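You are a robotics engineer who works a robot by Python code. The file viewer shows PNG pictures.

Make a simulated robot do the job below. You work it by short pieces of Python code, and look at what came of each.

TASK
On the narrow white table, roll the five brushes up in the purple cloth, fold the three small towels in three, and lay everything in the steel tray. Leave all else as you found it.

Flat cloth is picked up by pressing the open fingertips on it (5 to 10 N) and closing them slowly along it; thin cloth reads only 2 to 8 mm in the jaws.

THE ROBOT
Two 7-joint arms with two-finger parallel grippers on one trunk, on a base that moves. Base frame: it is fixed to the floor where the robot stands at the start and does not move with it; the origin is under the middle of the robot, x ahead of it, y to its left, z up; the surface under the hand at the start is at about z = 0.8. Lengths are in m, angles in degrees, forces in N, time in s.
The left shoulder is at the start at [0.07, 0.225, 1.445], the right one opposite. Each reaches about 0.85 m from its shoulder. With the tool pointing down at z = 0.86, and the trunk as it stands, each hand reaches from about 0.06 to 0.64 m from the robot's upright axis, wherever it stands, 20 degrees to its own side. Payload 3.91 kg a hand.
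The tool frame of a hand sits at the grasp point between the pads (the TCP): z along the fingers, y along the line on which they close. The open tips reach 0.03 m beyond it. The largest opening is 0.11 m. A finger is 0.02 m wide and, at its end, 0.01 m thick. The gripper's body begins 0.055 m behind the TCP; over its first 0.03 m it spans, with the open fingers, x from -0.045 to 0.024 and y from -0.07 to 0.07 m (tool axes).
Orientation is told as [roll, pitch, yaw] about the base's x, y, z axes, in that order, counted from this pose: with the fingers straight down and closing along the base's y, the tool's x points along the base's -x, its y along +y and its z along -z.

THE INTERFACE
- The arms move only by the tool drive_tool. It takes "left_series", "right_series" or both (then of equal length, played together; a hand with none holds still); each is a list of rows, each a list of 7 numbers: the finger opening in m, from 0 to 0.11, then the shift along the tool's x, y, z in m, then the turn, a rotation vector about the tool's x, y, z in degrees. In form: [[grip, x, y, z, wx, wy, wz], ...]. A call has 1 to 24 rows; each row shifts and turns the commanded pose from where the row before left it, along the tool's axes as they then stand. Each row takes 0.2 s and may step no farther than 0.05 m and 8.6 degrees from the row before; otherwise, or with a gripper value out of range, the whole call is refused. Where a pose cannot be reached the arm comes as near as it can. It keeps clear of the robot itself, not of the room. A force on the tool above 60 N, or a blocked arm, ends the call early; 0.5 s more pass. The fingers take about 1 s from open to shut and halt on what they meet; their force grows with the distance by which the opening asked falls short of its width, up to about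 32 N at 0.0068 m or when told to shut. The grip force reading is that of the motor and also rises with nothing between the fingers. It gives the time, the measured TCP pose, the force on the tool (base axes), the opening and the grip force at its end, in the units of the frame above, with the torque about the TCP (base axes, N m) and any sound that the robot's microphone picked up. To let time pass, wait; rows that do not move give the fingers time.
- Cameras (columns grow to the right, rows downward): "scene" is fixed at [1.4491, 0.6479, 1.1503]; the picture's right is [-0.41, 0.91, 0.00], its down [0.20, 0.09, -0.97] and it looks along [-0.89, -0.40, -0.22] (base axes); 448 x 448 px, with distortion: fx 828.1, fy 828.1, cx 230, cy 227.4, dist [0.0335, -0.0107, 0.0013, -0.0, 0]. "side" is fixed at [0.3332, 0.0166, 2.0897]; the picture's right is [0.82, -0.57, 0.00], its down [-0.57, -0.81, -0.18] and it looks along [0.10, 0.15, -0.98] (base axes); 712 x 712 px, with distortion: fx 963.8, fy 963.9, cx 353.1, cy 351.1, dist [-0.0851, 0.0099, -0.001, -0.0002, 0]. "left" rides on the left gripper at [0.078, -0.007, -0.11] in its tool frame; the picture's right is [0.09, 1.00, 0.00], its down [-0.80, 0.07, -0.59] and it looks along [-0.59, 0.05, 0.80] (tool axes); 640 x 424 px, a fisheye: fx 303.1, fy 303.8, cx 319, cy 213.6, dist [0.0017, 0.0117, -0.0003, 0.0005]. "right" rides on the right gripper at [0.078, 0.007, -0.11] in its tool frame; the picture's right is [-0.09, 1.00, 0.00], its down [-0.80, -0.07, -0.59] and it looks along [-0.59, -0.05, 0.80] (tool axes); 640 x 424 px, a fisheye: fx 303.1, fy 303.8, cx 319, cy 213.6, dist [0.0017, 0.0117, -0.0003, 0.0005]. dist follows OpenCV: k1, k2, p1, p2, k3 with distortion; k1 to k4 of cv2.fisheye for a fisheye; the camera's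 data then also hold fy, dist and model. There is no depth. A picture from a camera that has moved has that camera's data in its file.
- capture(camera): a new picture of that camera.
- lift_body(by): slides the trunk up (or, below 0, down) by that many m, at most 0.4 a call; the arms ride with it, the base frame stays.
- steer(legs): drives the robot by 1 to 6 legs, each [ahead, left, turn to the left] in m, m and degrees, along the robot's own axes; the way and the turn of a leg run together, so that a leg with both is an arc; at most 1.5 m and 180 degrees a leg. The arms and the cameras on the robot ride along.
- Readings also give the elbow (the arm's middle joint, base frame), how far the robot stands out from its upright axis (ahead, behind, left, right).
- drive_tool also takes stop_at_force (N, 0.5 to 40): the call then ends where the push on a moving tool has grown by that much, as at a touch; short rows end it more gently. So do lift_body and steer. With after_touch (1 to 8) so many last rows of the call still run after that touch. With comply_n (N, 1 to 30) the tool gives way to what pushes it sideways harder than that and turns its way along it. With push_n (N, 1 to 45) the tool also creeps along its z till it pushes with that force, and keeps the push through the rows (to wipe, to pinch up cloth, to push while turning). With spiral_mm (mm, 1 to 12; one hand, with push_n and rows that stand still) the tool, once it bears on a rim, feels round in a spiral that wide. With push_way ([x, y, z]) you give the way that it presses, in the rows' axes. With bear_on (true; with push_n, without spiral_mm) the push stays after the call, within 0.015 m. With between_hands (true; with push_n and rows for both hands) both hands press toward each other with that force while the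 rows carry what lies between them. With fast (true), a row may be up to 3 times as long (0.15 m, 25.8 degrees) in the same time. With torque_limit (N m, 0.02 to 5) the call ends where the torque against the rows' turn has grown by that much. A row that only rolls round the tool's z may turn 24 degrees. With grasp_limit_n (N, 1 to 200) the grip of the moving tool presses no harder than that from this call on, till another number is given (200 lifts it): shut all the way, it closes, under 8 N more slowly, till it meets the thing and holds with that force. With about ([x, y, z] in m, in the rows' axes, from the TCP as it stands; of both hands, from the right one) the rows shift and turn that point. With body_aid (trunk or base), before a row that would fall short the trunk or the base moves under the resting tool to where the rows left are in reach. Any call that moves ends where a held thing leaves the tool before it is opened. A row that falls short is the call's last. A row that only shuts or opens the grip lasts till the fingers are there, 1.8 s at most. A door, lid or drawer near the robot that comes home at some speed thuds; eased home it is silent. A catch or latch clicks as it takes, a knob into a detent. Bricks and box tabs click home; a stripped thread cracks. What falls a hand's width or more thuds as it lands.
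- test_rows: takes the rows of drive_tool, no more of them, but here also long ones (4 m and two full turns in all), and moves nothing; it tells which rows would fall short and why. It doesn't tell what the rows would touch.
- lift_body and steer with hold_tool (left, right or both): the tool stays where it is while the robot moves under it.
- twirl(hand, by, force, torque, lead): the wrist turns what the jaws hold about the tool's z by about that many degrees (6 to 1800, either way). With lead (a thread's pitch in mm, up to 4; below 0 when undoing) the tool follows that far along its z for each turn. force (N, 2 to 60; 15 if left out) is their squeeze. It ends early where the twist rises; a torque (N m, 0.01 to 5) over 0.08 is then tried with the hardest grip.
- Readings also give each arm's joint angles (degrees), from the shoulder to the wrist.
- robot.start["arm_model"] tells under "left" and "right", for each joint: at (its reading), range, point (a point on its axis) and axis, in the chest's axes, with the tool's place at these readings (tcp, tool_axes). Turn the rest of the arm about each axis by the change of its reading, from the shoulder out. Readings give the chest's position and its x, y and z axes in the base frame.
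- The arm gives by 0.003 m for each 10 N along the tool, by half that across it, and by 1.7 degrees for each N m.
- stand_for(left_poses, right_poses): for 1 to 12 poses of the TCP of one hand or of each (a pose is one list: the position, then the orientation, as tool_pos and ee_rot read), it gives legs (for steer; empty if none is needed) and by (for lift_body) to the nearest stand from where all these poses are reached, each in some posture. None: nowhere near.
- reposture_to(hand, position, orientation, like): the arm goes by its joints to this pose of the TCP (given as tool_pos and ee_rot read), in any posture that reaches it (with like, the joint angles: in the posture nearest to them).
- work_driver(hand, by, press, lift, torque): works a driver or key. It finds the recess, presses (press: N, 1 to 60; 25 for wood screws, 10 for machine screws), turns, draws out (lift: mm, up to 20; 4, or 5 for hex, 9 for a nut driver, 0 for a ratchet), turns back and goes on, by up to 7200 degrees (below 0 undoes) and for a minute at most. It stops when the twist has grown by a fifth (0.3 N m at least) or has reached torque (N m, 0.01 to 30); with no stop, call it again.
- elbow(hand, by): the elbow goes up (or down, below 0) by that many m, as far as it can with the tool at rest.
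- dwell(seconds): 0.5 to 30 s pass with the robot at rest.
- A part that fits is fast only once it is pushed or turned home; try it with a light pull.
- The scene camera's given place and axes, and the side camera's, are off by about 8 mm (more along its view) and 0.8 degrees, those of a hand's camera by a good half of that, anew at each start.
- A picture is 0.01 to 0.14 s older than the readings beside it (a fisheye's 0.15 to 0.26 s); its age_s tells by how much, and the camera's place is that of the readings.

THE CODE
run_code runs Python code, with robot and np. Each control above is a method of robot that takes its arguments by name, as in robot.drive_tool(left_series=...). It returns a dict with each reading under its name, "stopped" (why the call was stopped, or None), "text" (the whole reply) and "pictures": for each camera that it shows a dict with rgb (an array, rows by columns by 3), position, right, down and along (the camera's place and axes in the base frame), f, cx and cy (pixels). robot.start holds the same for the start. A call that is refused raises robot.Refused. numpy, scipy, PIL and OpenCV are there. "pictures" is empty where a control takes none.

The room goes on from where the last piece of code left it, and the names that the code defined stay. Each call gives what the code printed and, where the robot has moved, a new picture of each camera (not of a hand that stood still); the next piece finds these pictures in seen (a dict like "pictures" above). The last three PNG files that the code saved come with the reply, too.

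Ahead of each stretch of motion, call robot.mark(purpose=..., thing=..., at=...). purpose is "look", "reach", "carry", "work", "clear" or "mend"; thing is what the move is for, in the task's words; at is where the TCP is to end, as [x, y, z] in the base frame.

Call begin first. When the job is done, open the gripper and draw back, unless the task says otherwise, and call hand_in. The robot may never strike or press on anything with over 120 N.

Request:
begin()

```text
The code runs in /workdir/runs/start0.
clock: 0.0
left_tool_pos: [0.4361, 0.4322, 1.0006]
left_ee_rot: [-0.1, 0.0, 0.0]
left_force: [0.0, 0.0, 0.0]
left_moment: [0.0, 0.0, 0.0]
left_gripper_width: 0.11
left_grip_force: 0.1
left_joint angles: [6.4, 3.9, 28.8, 92.5, 2.3, -99.8, -31.3]
left_elbow: [0.121, 0.255, 1.15]
right_tool_pos: [0.4435, -0.0108, 1.0491]
right_ee_rot: [-0.1, 0.0, 0.1]
right_force: [0.0, 0.0, 0.0]
right_moment: [0.0, 0.0, 0.0]
right_gripper_width: 0.11
right_grip_force: 0.0
right_joint angles: [9.5, -5.4, -29.5, 96.1, 0.1, -106.9, 29.8]
right_elbow: [0.137, -0.187, 1.154]
trunk travel left (down, up): [-0.94, 0.0]
robot x, y, heading: [-0.0046, -0.0009, -0.1]
stands out: [0.49, 0.26, 0.5, 0.28]
chest position: [0.0045, 0.0019, 1.4448]
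chest axes: [[1.0, 0.0, -0.0031], [0.0, 1.0, -0.0013], [0.0031, 0.0013, 1.0]]
at 0 s; pictures: scene, right, left, side
```

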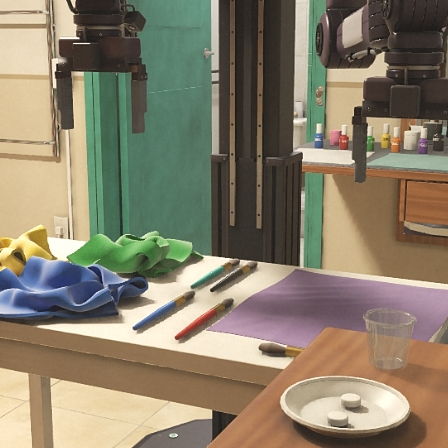

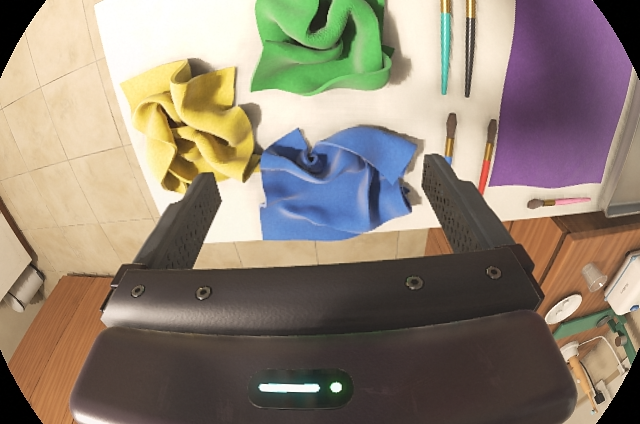

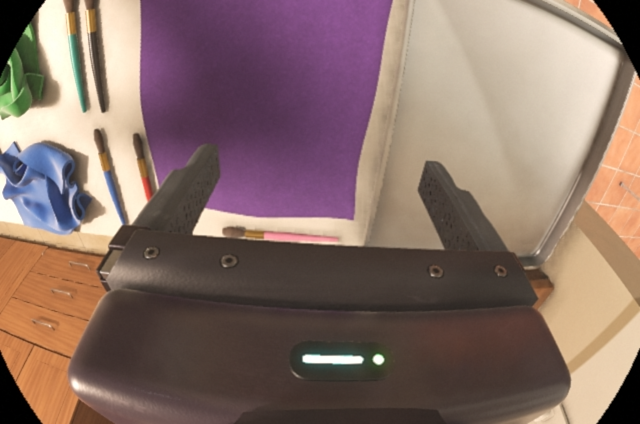

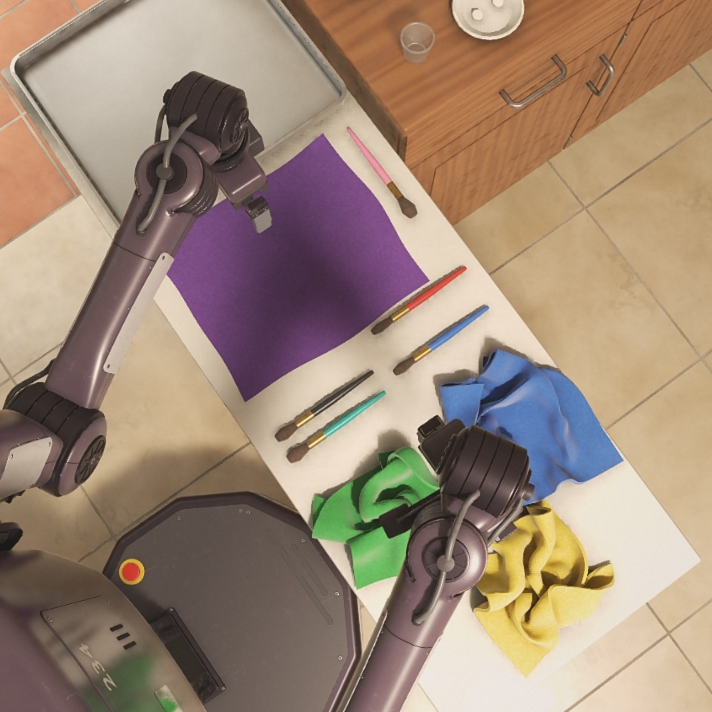

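```python
import numpy as np, cv2, os
from PIL import Image
print(os.getcwd(), os.listdir('.'))
S=robot.start
print(S.keys())
for k,v in S['pictures'].items():
    print(k,{kk:(vv if kk!='rgb' else vv.shape) for kk,vv in v.items()})
print(S['arm_model'])
print(S['text'])
```

```text
/workdir/runs/start0 ['now.json', '.link', '.new', '.mark', '.shown', 'printed.txt', 'pics']
dict_keys(['stopped', 'text', 'clock', 'left_tool_pos', 'left_ee_rot', 'left_force', 'left_moment', 'left_gripper_width', 'left_grip_force', 'left_joint angles', 'left_elbow', 'right_tool_pos', 'right_ee_rot', 'right_force', 'right_moment', 'right_gripper_width', 'right_grip_force', 'right_joint angles', 'right_elbow', 'trunk travel left (down, up)', 'robot x, y, heading', 'stands out', 'chest position', 'chest axes', 'pictures', 'arm_model'])
scene {'position': array([1.4491, 0.6479, 1.1503]), 'right': array([-0.4119,  0.9112,  0.    ]), 'down': array([ 0.2032,  0.0918, -0.9748]), 'along': array([-0.8883, -0.4015, -0.223 ]), 'f': 828.1, 'cx': 230.0, 'cy': 227.4, 'fy': 828.1, 'dist': array([ 0.0335, -0.0107,  0.0013, -0.    ,  0.    ]), 'model': 'radial', 'age_s': 0.089, 'rgb': (448, 448, 3)}
right {'position': array([ 0.3649, -0.0034,  1.1589]), 'right': array([ 0.0854,  0.9964, -0.0024]), 'down': array([ 0.8016, -0.0672,  0.5941]), 'along': array([ 0.5918, -0.0526, -0.8044]), 'f': 303.1, 'cx': 319.0, 'cy': 213.6, 'fy': 303.8, 'dist': array([ 0.0017,  0.0117, -0.0003,  0.0005]), 'model': 'fisheye', 'age_s': 0.226, 'rgb': (424, 640, 3)}
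left {'position': array([0.358 , 0.426 , 1.1108]), 'right': array([-0.0901,  0.996 , -0.003 ]), 'down': array([0.8011, 0.0742, 0.5939]), 'along': array([ 0.5916,  0.0511, -0.8046]), 'f': 303.1, 'cx': 319.0, 'cy': 213.6, 'fy': 303.8, 'dist': array([ 0.0017,  0.0117, -0.0003,  0.0005]), 'model': 'fisheye', 'age_s': 0.177, 'rgb': (424, 640, 3)}
side {'position': array([0.3332, 0.0166, 2.0897]), 'right': array([ 0.8185, -0.5745,  0.    ]), 'down': array([-0.5651, -0.8051, -0.1802]), 'along': array([ 0.1035,  0.1475, -0.9836]), 'f': 963.8, 'cx': 353.1, 'cy': 351.1, 'fy': 963.9, 'dist': array([-0.0851,  0.0099, -0.001 , -0.0002,  0.    ]), 'model': 'radial', 'age_s': 0.052, 'rgb': (712, 712, 3)}
{'left': {'at': [6.41, 3.88, 28.77, 92.47, 2.35, -99.85, -31.28], 'range': [[-66.0, 170.0], [-23.0, 147.0], [-147.0, 147.0], [2.0, 144.0], [-84.0, 84.0], [-115.0, 115.0], [-172.0, 172.0]], 'point': [[0.0655, 0.1531, 0.0006], [0.0655, 0.2231, 0.0007], [0.0758, 0.2293, -0.0885], [0.1171, 0.2533, -0.2939], [0.3656, 0.391, -0.2634], [0.4287, 0.4294, -0.2502], [0.429, 0.4294, -0.3052]], 'axis': [[0.0, -1.0, -0.0013], [0.9934, -0.0002, 0.1147], [-0.1145, -0.0689, 0.991], [0.485, -0.8745, -0.0048], [-0.1518, -0.0896, 0.9843], [0.5198, -0.8543, 0.0024], [-0.0058, -0.0007, 1.0]], 'slides': [False, False, False, False, False, False, False], 'tcp': [0.4298, 0.4295, -0.4402], 'tool_axes': [[-1.0, -0.0007, -0.0058], [-0.0007, 1.0, 0.0007], [0.0058, 0.0007, -1.0]]}, 'right': {'at': [9.54, -5.35, -29.55, 96.12, 0.12, -106.9, 29.78], 'range': [[-66.0, 170.0], [-23.0, 147.0], [-147.0, 147.0], [2.0, 144.0], [-84.0, 84.0], [-115.0, 115.0], [-172.0, 172.0]], 'point': [[0.0655, -0.1569, 0.0002], [0.0655, -0.2269, 0.0001], [0.0806, -0.2184, -0.0882], [0.1329, -0.1888, -0.2904], [0.3737, -0.0496, -0.2251], [0.4358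, -0.0139, -0.2028], [0.4362, -0.0138, -0.2578]], 'axis': [[0.0, -1.0, -0.0013], [-0.9856, 0.0002, -0.1688], [0.1681, 0.0946, -0.9812], [0.4998, -0.8662, 0.0021], [0.2577, 0.1463, -0.9551], [0.498, -0.8672, 0.0015], [0.0058, 0.0016, -1.0]], 'slides': [False, False, False, False, False, False, False], 'tcp': [0.4369, -0.0136, -0.3928], 'tool_axes': [[-1.0, -0.0015, -0.0058], [-0.0015, 1.0, 0.0016], [0.0058, 0.0016, -1.0]]}}
clock: 0.0
left_tool_pos: [0.4361, 0.4322, 1.0006]
left_ee_rot: [-0.1, 0.0, 0.0]
left_force: [0.0, 0.0, 0.0]
left_moment: [0.0, 0.0, 0.0]
left_gripper_width: 0.11
left_grip_force: 0.1
left_joint angles: [6.4, 3.9, 28.8, 92.5, 2.3, -99.8, -31.3]
left_elbow: [0.121, 0.255, 1.15]
right_tool_pos: [0.4435, -0.0108, 1.0491]
right_ee_rot: [-0.1, 0.0, 0.1]
right_force: [0.0, 0.0, 0.0]
right_moment: [0.0, 0.0, 0.0]
right_gripper_width: 0.11
right_grip_force: 0.0
right_joint angles: [9.5, -5.4, -29.5, 96.1, 0.1, -106.9, 29.8]
right_elbow: [0.137, -0.187, 1.154]
trunk travel left (down, up): [-0.94, 0.0]
robot x, y, heading: [-0.0046, -0.0009, -0.1]
stands out: [0.49, 0.26, 0.5, 0.28]
chest position: [0.0045, 0.0019, 1.4448]
chest axes: [[1.0, 0.0, -0.0031], [0.0, 1.0, -0.0013], [0.0031, 0.0013, 1.0]]
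at 0 s; pictures: none, as the robot has not moved
```

```python
from scipy.spatial.transform import Rotation as Rot
def cam_R(c): return np.stack([c['right'],c['down'],c['along']])
def project(c,P):
    P=np.atleast_2d(np.asarray(P,float))
    q=(P-c['position'])@cam_R(c).T
    d=c['dist']
    if c['model']=='fisheye':
        r=np.hypot(q[:,0],q[:,1]); th=np.arctan2(r,q[:,2])
        td=th*(1+d[0]*th**2+d[1]*th**4+d[2]*th**6+d[3]*th**8)
        s=td/np.maximum(r,1e-9); x=q[:,0]*s; y=q[:,1]*s
    else:
        x0=q[:,0]/q[:,2]; y0=q[:,1]/q[:,2]; r2=x0**2+y0**2
        k=1+d[0]*r2+d[1]*r2**2+d[4]*r2**3
        x=x0*k+2*d[2]*x0*y0+d[3]*(r2+2*x0**2); y=y0*k+d[2]*(r2+2*y0**2)+2*d[3]*x0*y0
    return np.stack([c['f']*x+c['cx'],c['fy']*y+c['cy']],1)
def ray(c,uv):
    uv=np.atleast_2d(np.asarray(uv,float))
    K=np.array([[c['f'],0,c['cx']],[0,c['fy'],c['cy']],[0,0,1.]])
    if c['model']=='fisheye':
        x=(uv[:,0]-c['cx'])/c['f']; y=(uv[:,1]-c['cy'])/c['fy']; td=np.hypot(x,y); th=td.copy(); d=c['dist']
        for _ in range(20):
            th=td/(1+d[0]*th**2+d[1]*th**4+d[2]*th**6+d[3]*th**8)
        s=np.sin(th)/np.maximum(td,1e-9)
        q=np.stack([x*s,y*s,np.cos(th)],1)
    else:
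        n=cv2.undistortPoints(uv.reshape(-1,1,2),K,np.asarray(c['dist'],float)).reshape(-1,2)
        q=np.c_[n,np.ones(len(n))]
    w=q@cam_R(c); return w/np.linalg.norm(w,axis=1,keepdims=True)
def onplane(c,uv,z):
    w=ray(c,uv); t=(z-c['position'][2])/w[:,2]
    return c['position']+w*t[:,None]
def triang(obs):
    A=np.zeros((3,3)); b=np.zeros(3); L=[]
    for c,uv in obs:
        w=ray(c,uv)[0]; M=np.eye(3)-np.outer(w,w); A+=M; b+=M@c['position']; L.append((M,c['position']))
    p=np.linalg.solve(A,b)
    return p,[float(np.linalg.norm(M@(p-o))) for M,o in L]
def ortho(c,z,xr=(0.15,0.80),yr=(-0.45,0.95),res=0.001,grid=0.05,name=None,lab=True):
    # picture: up = +x, left = +y
    xs=np.arange(xr[1],xr[0],-res); ys=np.arange(yr[1],yr[0],-res)
    Y,X=np.meshgrid(ys,xs)
    P=np.stack([X.ravel(),Y.ravel(),np.full(X.size,z)],1)
    uv=project(c,P).astype(np.float32)
    front=((P-c['position'])@c['along'])>(-0.0 if c['model']!='fisheye' else -0.02)
    uv[~front]=-10
    im=cv2.remap(np.ascontiguousarray(c['rgb']),uv[:,0].reshape(X.shape),uv[:,1].reshape(X.shape),cv2.INTER_CUBIC)
    if grid:
        ov=im.copy()
        for x in np.arange(np.ceil(xr[0]/grid)*grid,xr[1],grid):
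            r=int(round((xr[1]-x)/res)); cv2.line(ov,(0,r),(im.shape[1],r),(0,255,255),1)
        for y in np.arange(np.ceil(yr[0]/grid)*grid,yr[1],grid):
            cc=int(round((yr[1]-y)/res)); cv2.line(ov,(cc,0),(cc,im.shape[0]),(0,255,255),1)
        im=cv2.addWeighted(ov,0.3,im,0.7,0)
        for x in np.arange(np.ceil(xr[0]/grid)*grid,xr[1],grid):
            r=int(round((xr[1]-x)/res)); cv2.putText(im,'%.2f'%x,(2,r-2),cv2.FONT_HERSHEY_SIMPLEX,0.4,(255,0,0),1)
        for y in np.arange(np.ceil(yr[0]/grid)*grid,yr[1],grid):
            cc=int(round((yr[1]-y)/res)); cv2.putText(im,'%.2f'%y,(cc-14,12),cv2.FONT_HERSHEY_SIMPLEX,0.4,(255,0,0),1)
    if name: Image.fromarray(im).save(name)
    return im
def zoom(c,box,s,name):
    x0,y0,x1,y1=box
    im=cv2.resize(np.ascontiguousarray(c['rgb'][y0:y1,x0:x1]),None,fx=s,fy=s,interpolation=cv2.INTER_CUBIC)
    Image.fromarray(im).save(name); return im
P0=S['pictures']
ortho(P0['side'],0.8,name='o_side.png')
ortho(P0['right'],0.8,name='o_right.png')
ortho(P0['left'],0.8,name='o_left.png');
```

```text
at 0 s; pictures: o_side.png, o_right.png, o_left.png
```

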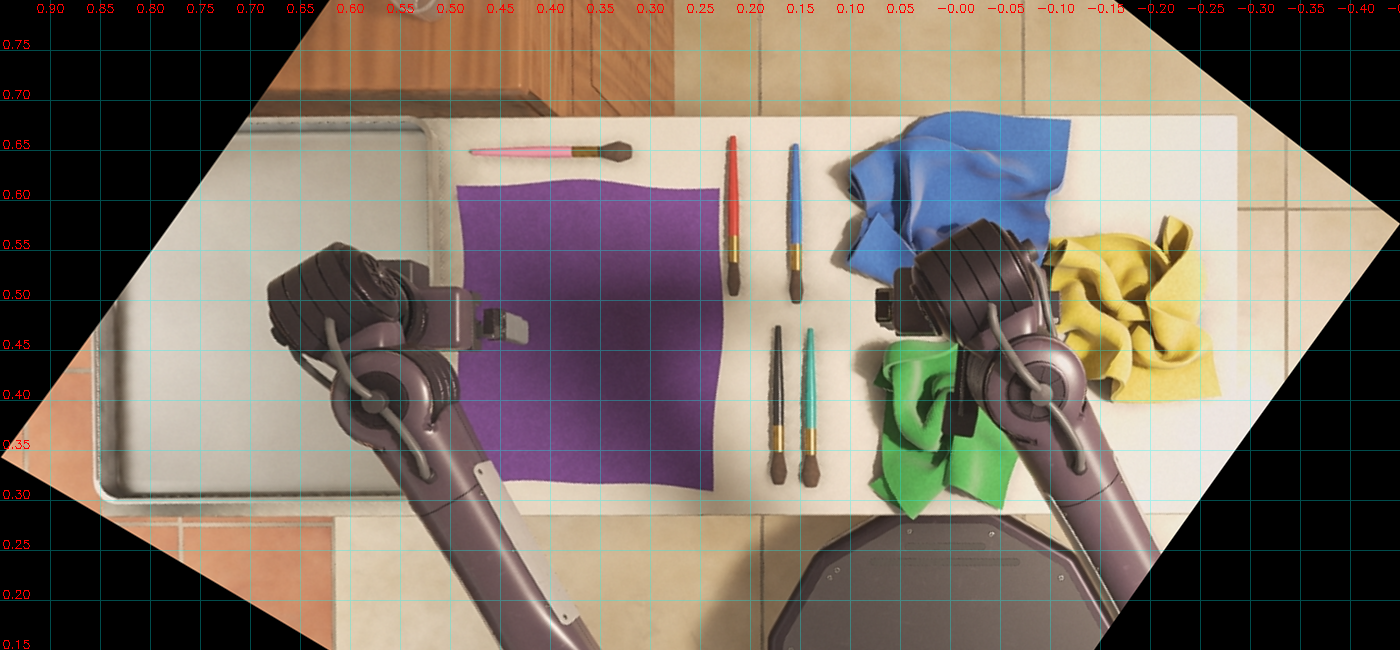

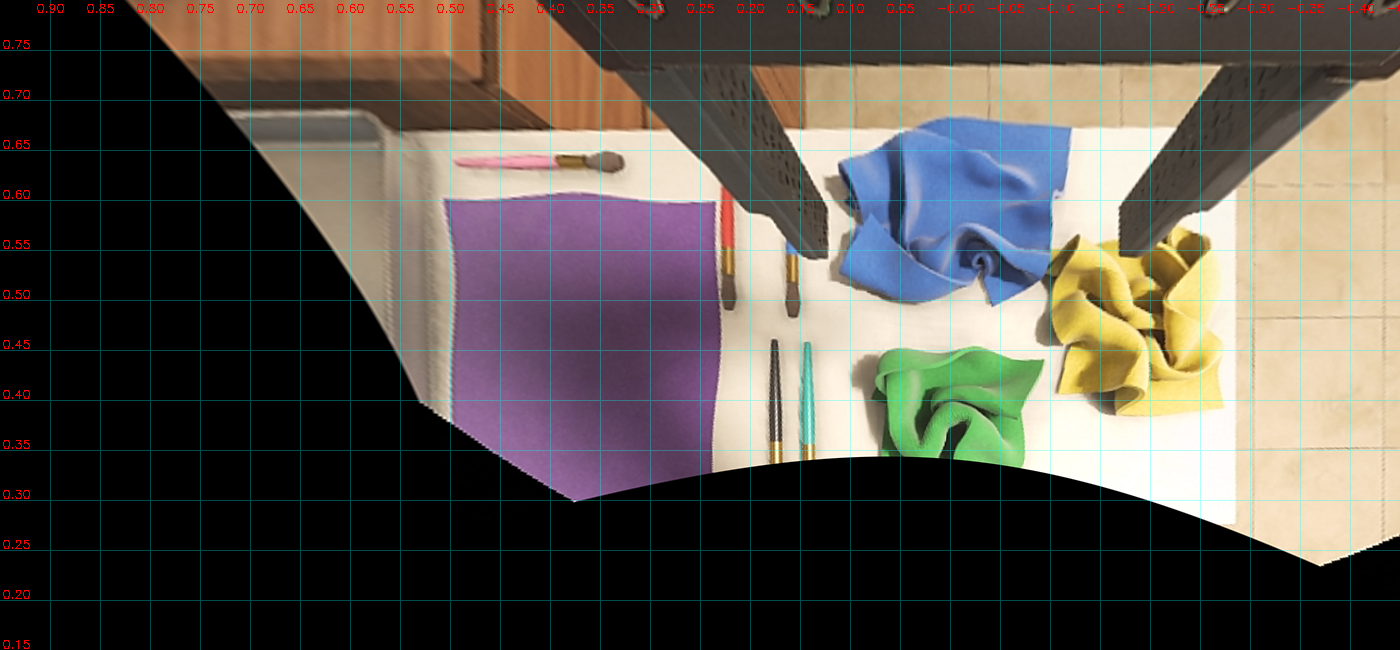

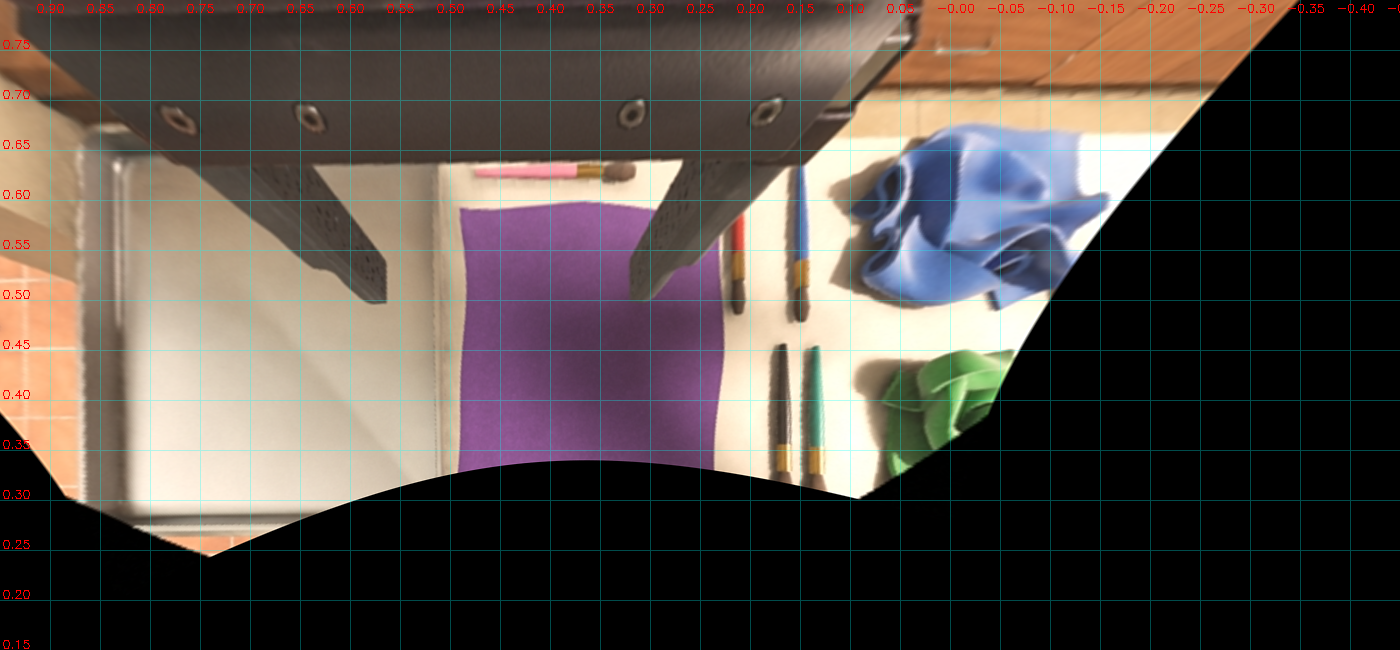

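```python
zoom(P0['right'],(100,0,460,260),4,'z1.png')
zoom(P0['scene'],(0,200,448,400),3,'z2.png')
zoom(P0['side'],(250,220,712,712),3,'z3.png');
```

```text
at 0 s; pictures: z1.png, z2.png, z3.png
```

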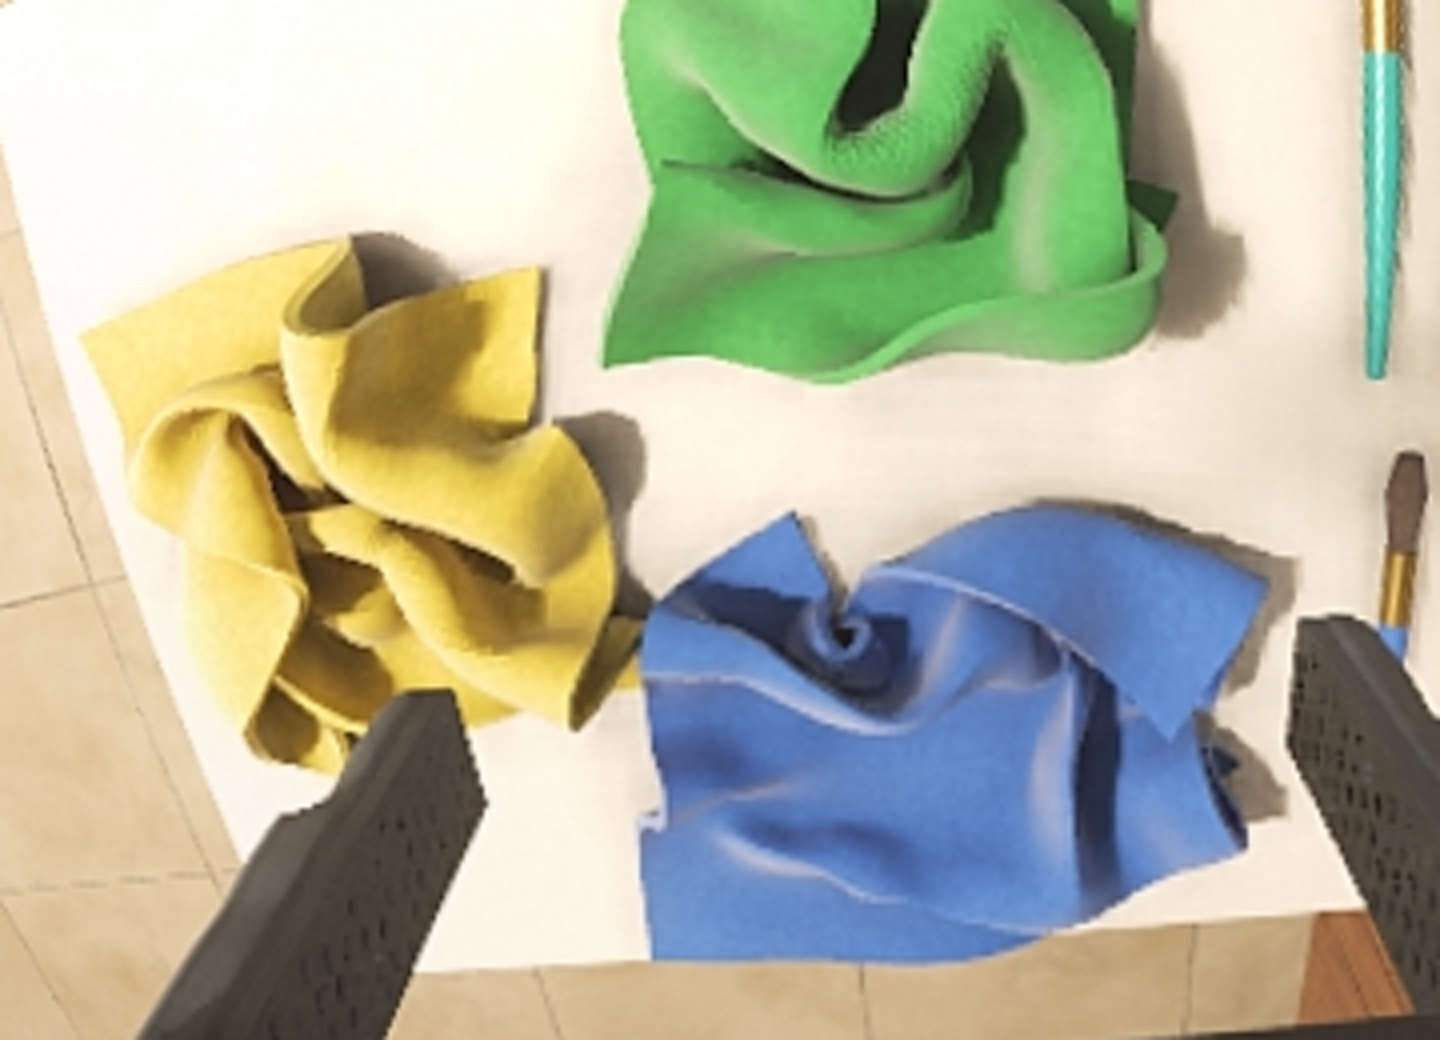

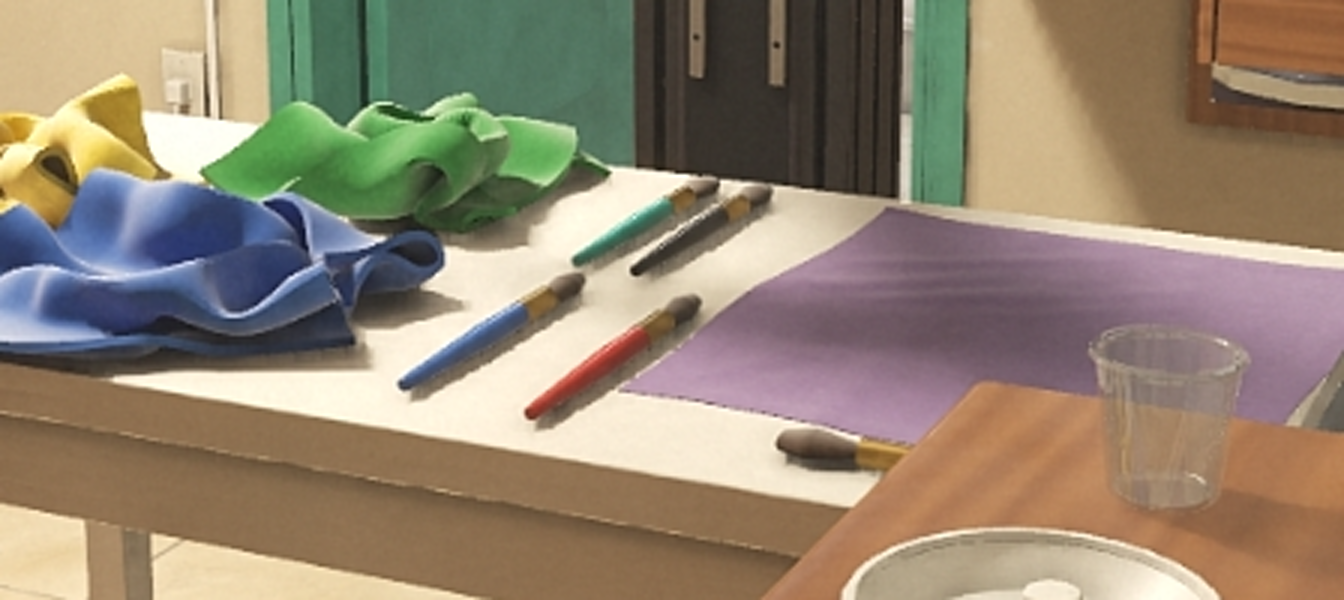

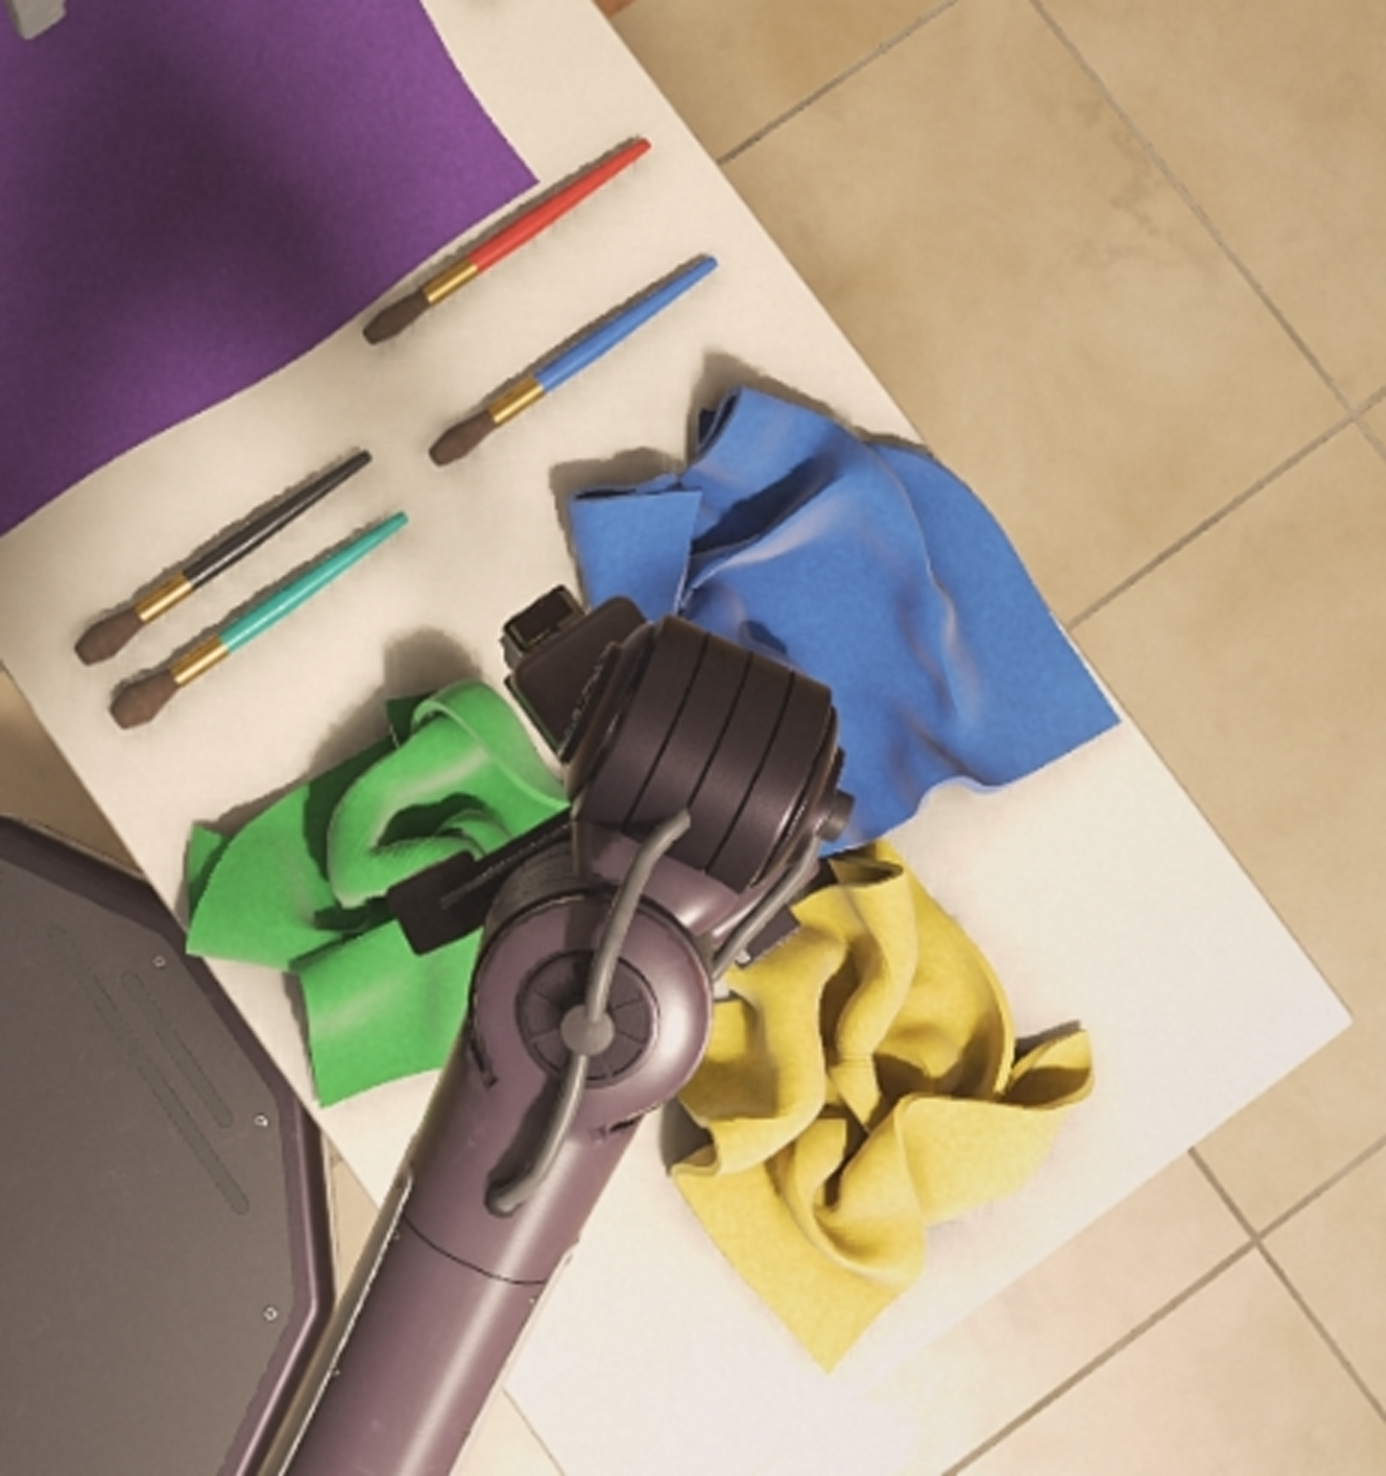

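```python
import shutil
print(os.cpu_count(), shutil.which('gcc'))
R0=np.diag([-1.,1.,-1.])
def Rrpy(rpy): return Rot.from_euler('xyz',rpy,degrees=True).as_matrix()@R0
def rpy_of(R): return Rot.from_matrix(R@R0.T).as_euler('xyz',degrees=True)
def pose(r,h): return np.array(r[h+'_tool_pos'],float),Rrpy(r[h+'_ee_rot'])
ims=[]
for h in ['left','right']:
    p,R=pose(S,h); c=P0[h]
    print(h,R.T@(c['position']-p),(cam_R(c)@R).round(4))
    pts=np.array([[x,y,z] for x in(-0.01,0.01) for y in(-0.065,-0.055,0.055,0.065) for z in (0.03,)])
    uv=project(c,p+pts@R.T)
    s=6; x0,y0=150,120
    im=cv2.resize(np.ascontiguousarray(c['rgb'][y0:260,x0:500]),None,fx=4,fy=4,interpolation=cv2.INTER_CUBIC)
    for u in uv: cv2.circle(im,(int((u[0]-x0+.5)*4),int((u[1]-y0+.5)*4)),3,(255,0,0),-1)
    ims.append(im)
Image.fromarray(np.vstack(ims)).save('z1.png')
ortho(P0['side'],0.0,xr=(-0.5,1.5),yr=(-0.9,1.5),res=0.002,grid=0.2,name='z2.png')
zoom(P0['left'],(400,0,640,424),3,'z3.png');
```

```text
2 None
left [ 0.0781     -0.00639233 -0.11018901] [[ 0.0901  0.996   0.0013]
 [-0.8011  0.0732 -0.594 ]
 [-0.5916  0.0525  0.8045]]
right [ 0.07858696  0.00734552 -0.10981299] [[-8.710e-02  9.963e-01  7.000e-04]
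 [-8.015e-01 -6.960e-02 -5.940e-01]
 [-5.917e-01 -5.220e-02  8.045e-01]]
at 0 s; pictures: z1.png, z2.png, z3.png
```

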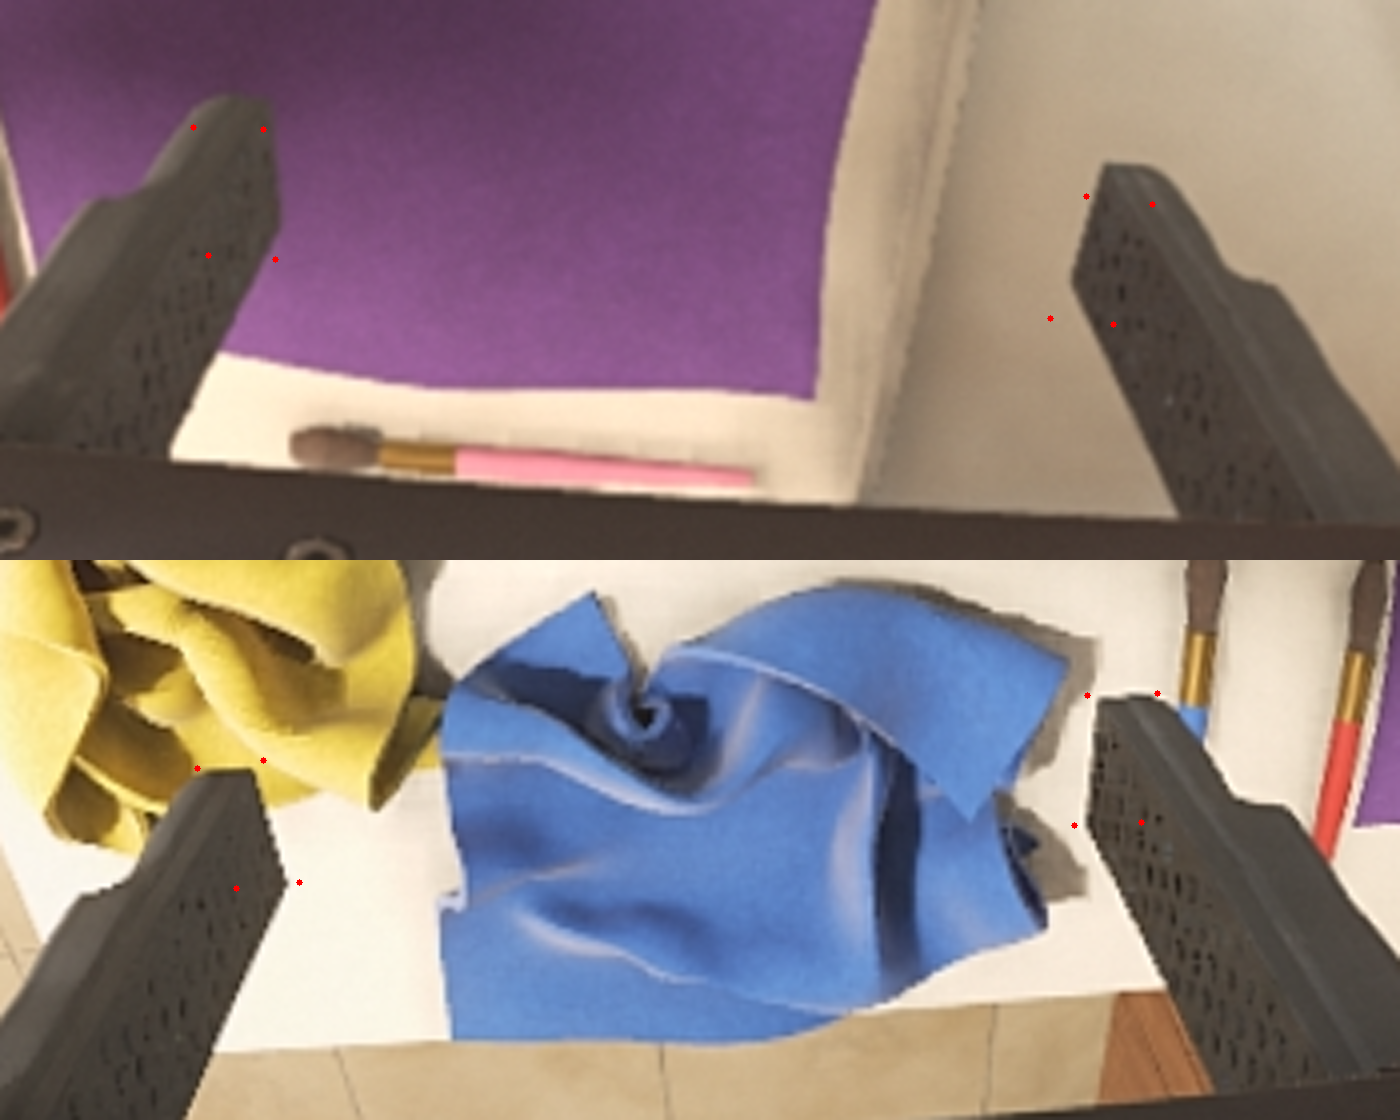

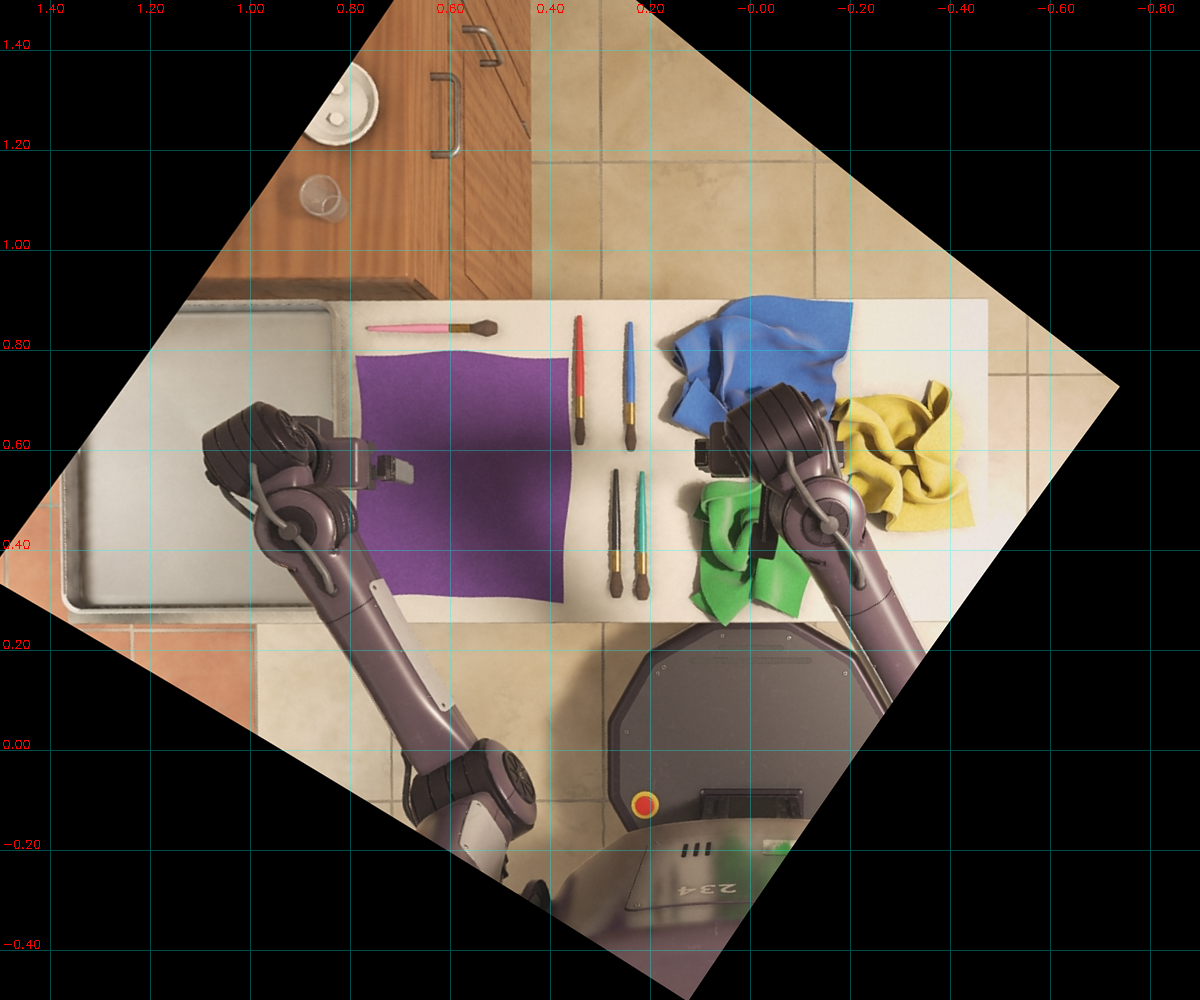

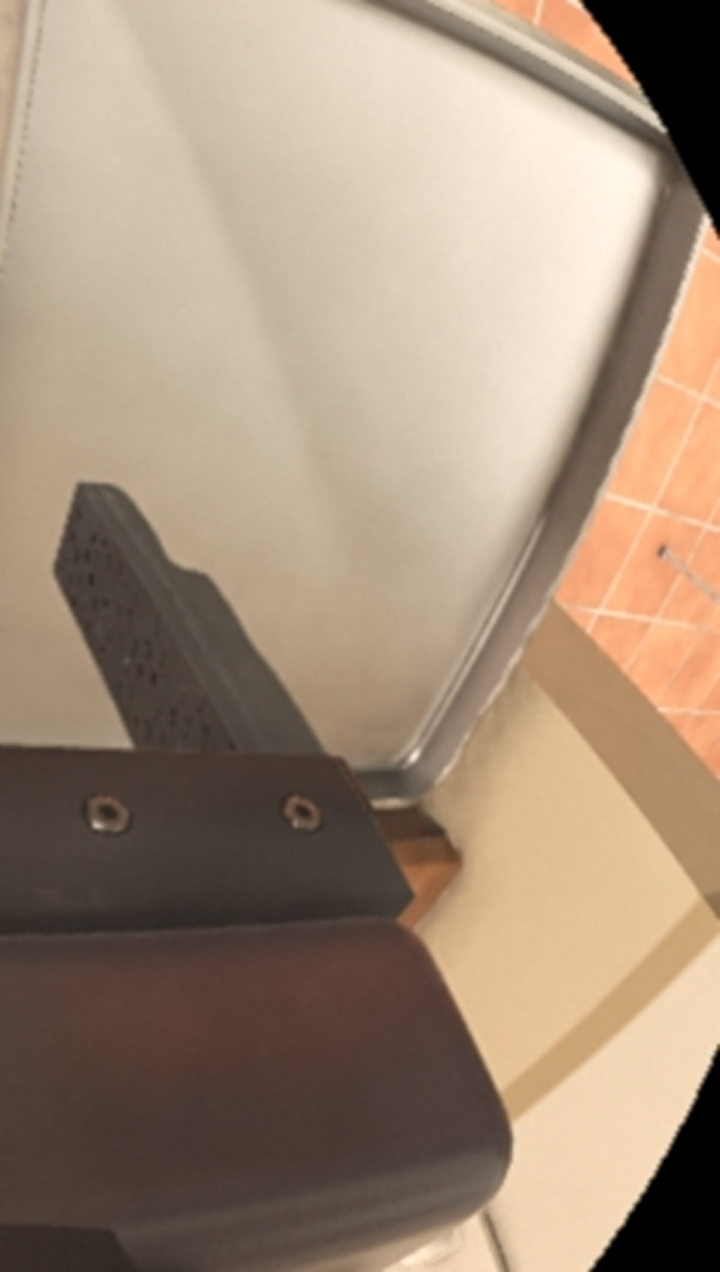

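```python
from scipy.optimize import least_squares
from scipy.interpolate import PchipInterpolator
AM=S['arm_model']
def fk(h,q):
    m=AM[h]; T=np.eye(4); pts=[]
    for i in range(7):
        a=np.array(m['axis'][i]); a=a/np.linalg.norm(a); p=np.array(m['point'][i])
        pts.append((T@np.r_[p,1])[:3])
        R=Rot.from_rotvec(a*np.radians(q[i]-m['at'][i])).as_matrix()
        A=np.eye(4); A[:3,:3]=R; A[:3,3]=p-R@p; T=T@A
    return (T@np.r_[m['tcp'],1])[:3],T[:3,:3]@np.array(m['tool_axes']).T,np.array(pts)
def ik(h,p,rpy,chest,q0=None,w=0.002):
    m=AM[h]; q0=np.array(m['at'] if q0 is None else q0,float); lo,hi=np.array(m['range']).T
    Rt=Rrpy(rpy); pt=np.array(p)-np.array(chest)
    def f(q):
        pp,R,_=fk(h,q)
        return np.r_[(pp-pt)*100,Rot.from_matrix(R@Rt.T).as_rotvec()*20,w*(q-q0)*np.array([.3,1,1,.3,1,.3,.1])]
    s=least_squares(f,np.clip(q0,lo+3,hi-3),bounds=(lo+2,hi-2))
    pp,R,pts=fk(h,s.x)
    return s.x.round(0),round(float(np.linalg.norm(pp-pt)),4),round(float(np.degrees(np.linalg.norm(Rot.from_matrix(R@Rt.T).as_rotvec()))),1),(pts[3]+chest).round(2)
print('wall foot',onplane(P0['left'],[[585,200],[634,298]],0.0))
for cz in (1.33,1.28,1.24):
    ch=np.array([0.0045,0.36,cz]); print(cz)
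    for h,p,rpy in [('left',[0.635,0.40,0.832],[0,0,-90]),('left',[0.635,0.40,0.88],[0,0,-90]),('left',[0.59,0.44,0.83],[0,0,-90]),('right',[0.59,0.28,0.83],[0,0,90]),('right',[0.31,0.28,0.83],[0,0,90]),('right',[0.40,0.28,0.97],[0,0,90]),('right',[0.57,0.19,0.832],[0,0,0]),('right',[0.38,0.14,0.832],[0,0,0]),('right',[0.5,0.36,0.835],[0,0,-90]),('left',[0.61,0.68,0.84],[0,0,-90])]:
        print('  ',h,p,rpy,ik(h,p,rpy,ch))
print(robot.stand_for(left_poses=[[0.635,0.40,0.832,0,0,-90],[0.31,0.44,0.83,0,0,-90],[0.61,0.68,0.84,0,0,-90]],right_poses=[[0.59,0.28,0.83,0,0,90],[0.31,0.28,0.83,0,0,90],[0.57,0.19,0.832,0,0,0]]))
```

```text
wall foot [[0.93176669 2.04415837 0.        ]
 [2.0205467  4.1329848  0.        ]]
1.33
   left [0.635, 0.4, 0.832] [0, 0, -90] (array([ 57., -15.,  -9.,   7.,   0., -64., -72.]), 0.0048, 1.1, array([0.32, 0.5 , 1.19]))
   left [0.635, 0.4, 0.88] [0, 0, -90] (array([ 49., -14., -11.,  29.,   3., -80., -75.]), 0.0, 0.0, array([0.3 , 0.51, 1.15]))
   left [0.59, 0.44, 0.83] [0, 0, -90] (array([ 33.,  -9., -13.,  47.,   2., -81., -76.]), 0.0, 0.0, array([0.25, 0.53, 1.1 ]))
   right [0.59, 0.28, 0.83] [0, 0, 90] (array([ 34.,  -9., -13.,  46.,  -2., -81., -73.]), 0.0, 0.0, array([0.25, 0.18, 1.1 ]))
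   right [0.31, 0.28, 0.83] [0, 0, 90] (array([-17.,  10., -30., 109.,  -2., -90., -57.]), 0.0, 0.0, array([0.  , 0.09, 1.04]))
   right [0.4, 0.28, 0.97] [0, 0, 90] (array([   0.,   -0.,  -24.,  114.,   -0., -113.,  -66.]), 0.002, 0.9, array([0.09, 0.14, 1.03]))
   right [0.57, 0.19, 0.832] [0, 0, 0] (array([ 25.,  -3.,  -6.,  61.,   2., -86.,   5.]), 0.0, 0.0, array([0.21, 0.15, 1.07]))
   right [0.38, 0.14, 0.832] [0, 0, 0] (array([-14.,   1.,  -3., 105.,   6., -91.,  -3.]), 0.0, 0.0, array([0.02, 0.13, 1.03]))
   right [0.5, 0.36, 0.835] [0, 0, -90] (array([ 19., -10., -26.,  67.,   1., -88., 117.]), 0.0, 0.0, array([0.18, 0.19, 1.06]))
   left [0.61, 0.68, 0.84] [0, 0, -90] (array([  36.,    6.,    8.,   45.,    3.,  -82., -103.]), 0.0, 0.0, array([0.26, 0.62, 1.1 ]))
1.28
   left [0.635, 0.4, 0.832] [0, 0, -90] (array([ 48., -14., -11.,  30.,   3., -80., -75.]), 0.0, 0.0, array([0.3 , 0.51, 1.1 ]))
   left [0.635, 0.4, 0.88] [0, 0, -90] (array([ 46., -13., -12.,  42.,  -3., -90., -70.]), 0.0, 0.0, array([0.29, 0.51, 1.09]))
   left [0.59, 0.44, 0.83] [0, 0, -90] (array([ 32.,  -8., -13.,  57.,  -4., -90., -71.]), 0.0, 0.0, array([0.24, 0.54, 1.04]))
   right [0.59, 0.28, 0.83] [0, 0, 90] (array([ 32.,  -9., -13.,  57.,   1., -90., -75.]), 0.0, 0.0, array([0.24, 0.18, 1.04]))
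   right [0.31, 0.28, 0.83] [0, 0, 90] (array([-17.,   9., -29., 117.,  -3., -98., -57.]), 0.0, 0.0, array([0.  , 0.1 , 0.99]))
   right [0.4, 0.28, 0.97] [0, 0, 90] (array([  -1.,    0.,  -24.,  121.,   -0., -113.,  -66.]), 0.0147, 7.2, array([0.09, 0.14, 0.98]))
   right [0.57, 0.19, 0.832] [0, 0, 0] (array([ 24.,  -3.,  -7.,  70.,   4., -94.,   3.]), 0.0, 0.0, array([0.21, 0.15, 1.02]))
   right [0.38, 0.14, 0.832] [0, 0, 0] (array([-13.,   2.,  -4., 112.,   7., -99.,  -3.]), 0.0, 0.0, array([0.02, 0.12, 0.98]))
   right [0.5, 0.36, 0.835] [0, 0, -90] (array([ 19., -10., -27.,  75.,   2., -96., 117.]), 0.0, 0.0, array([0.18, 0.19, 1.01]))
   left [0.61, 0.68, 0.84] [0, 0, -90] (array([  34.,    6.,    8.,   56.,   -1.,  -91., -100.]), 0.0, 0.0, array([0.26, 0.62, 1.05]))
1.24
   left [0.635, 0.4, 0.832] [0, 0, -90] (array([ 46., -13., -12.,  41.,  -2., -88., -70.]), 0.0, 0.0, array([0.29, 0.51, 1.05]))
   left [0.635, 0.4, 0.88] [0, 0, -90] (array([ 46., -13., -11.,  49.,  -6., -96., -67.]), 0.0, 0.0, array([0.29, 0.51, 1.05]))
   left [0.59, 0.44, 0.83] [0, 0, -90] (array([ 32.,  -8., -12.,  63.,  -7., -96., -69.]), 0.0, 0.0, array([0.24, 0.54, 1.  ]))
   right [0.59, 0.28, 0.83] [0, 0, 90] (array([ 32.,  -8., -14.,  63.,   3., -96., -76.]), 0.0, 0.0, array([0.24, 0.18, 1.  ]))
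   right [0.31, 0.28, 0.83] [0, 0, 90] (array([ -16.,    8.,  -29.,  122.,   -4., -105.,  -56.]), 0.0, 0.0, array([0.  , 0.1 , 0.95]))
   right [0.4, 0.28, 0.97] [0, 0, 90] (array([  -1.,    0.,  -24.,  126.,   -0., -113.,  -66.]), 0.0246, 12.2, array([0.09, 0.14, 0.94]))
   right [0.57, 0.19, 0.832] [0, 0, 0] (array([  25.,   -2.,   -8.,   75.,    6., -100.,    2.]), 0.0, 0.0, array([0.22, 0.15, 0.98]))
   right [0.38, 0.14, 0.832] [0, 0, 0] (array([ -12.,    3.,   -4.,  118.,    7., -106.,   -2.]), 0.0, 0.0, array([0.03, 0.12, 0.94]))
   right [0.5, 0.36, 0.835] [0, 0, -90] (array([  19.,  -10.,  -27.,   80.,    2., -102.,  116.]), 0.0, 0.0, array([0.19, 0.19, 0.97]))
   left [0.61, 0.68, 0.84] [0, 0, -90] (array([ 35.,   6.,   9.,  62.,  -2., -97., -98.]), 0.0, 0.0, array([0.26, 0.62, 1.01]))
{'stopped': None, 'text': 'legs: [[0.225, 0.225, 0.0]]\nby: -0.1', 'legs': [[0.225, 0.225, 0.0]], 'by': -0.1, 'pictures': {}}
at 0 s; pictures: scene, side
```

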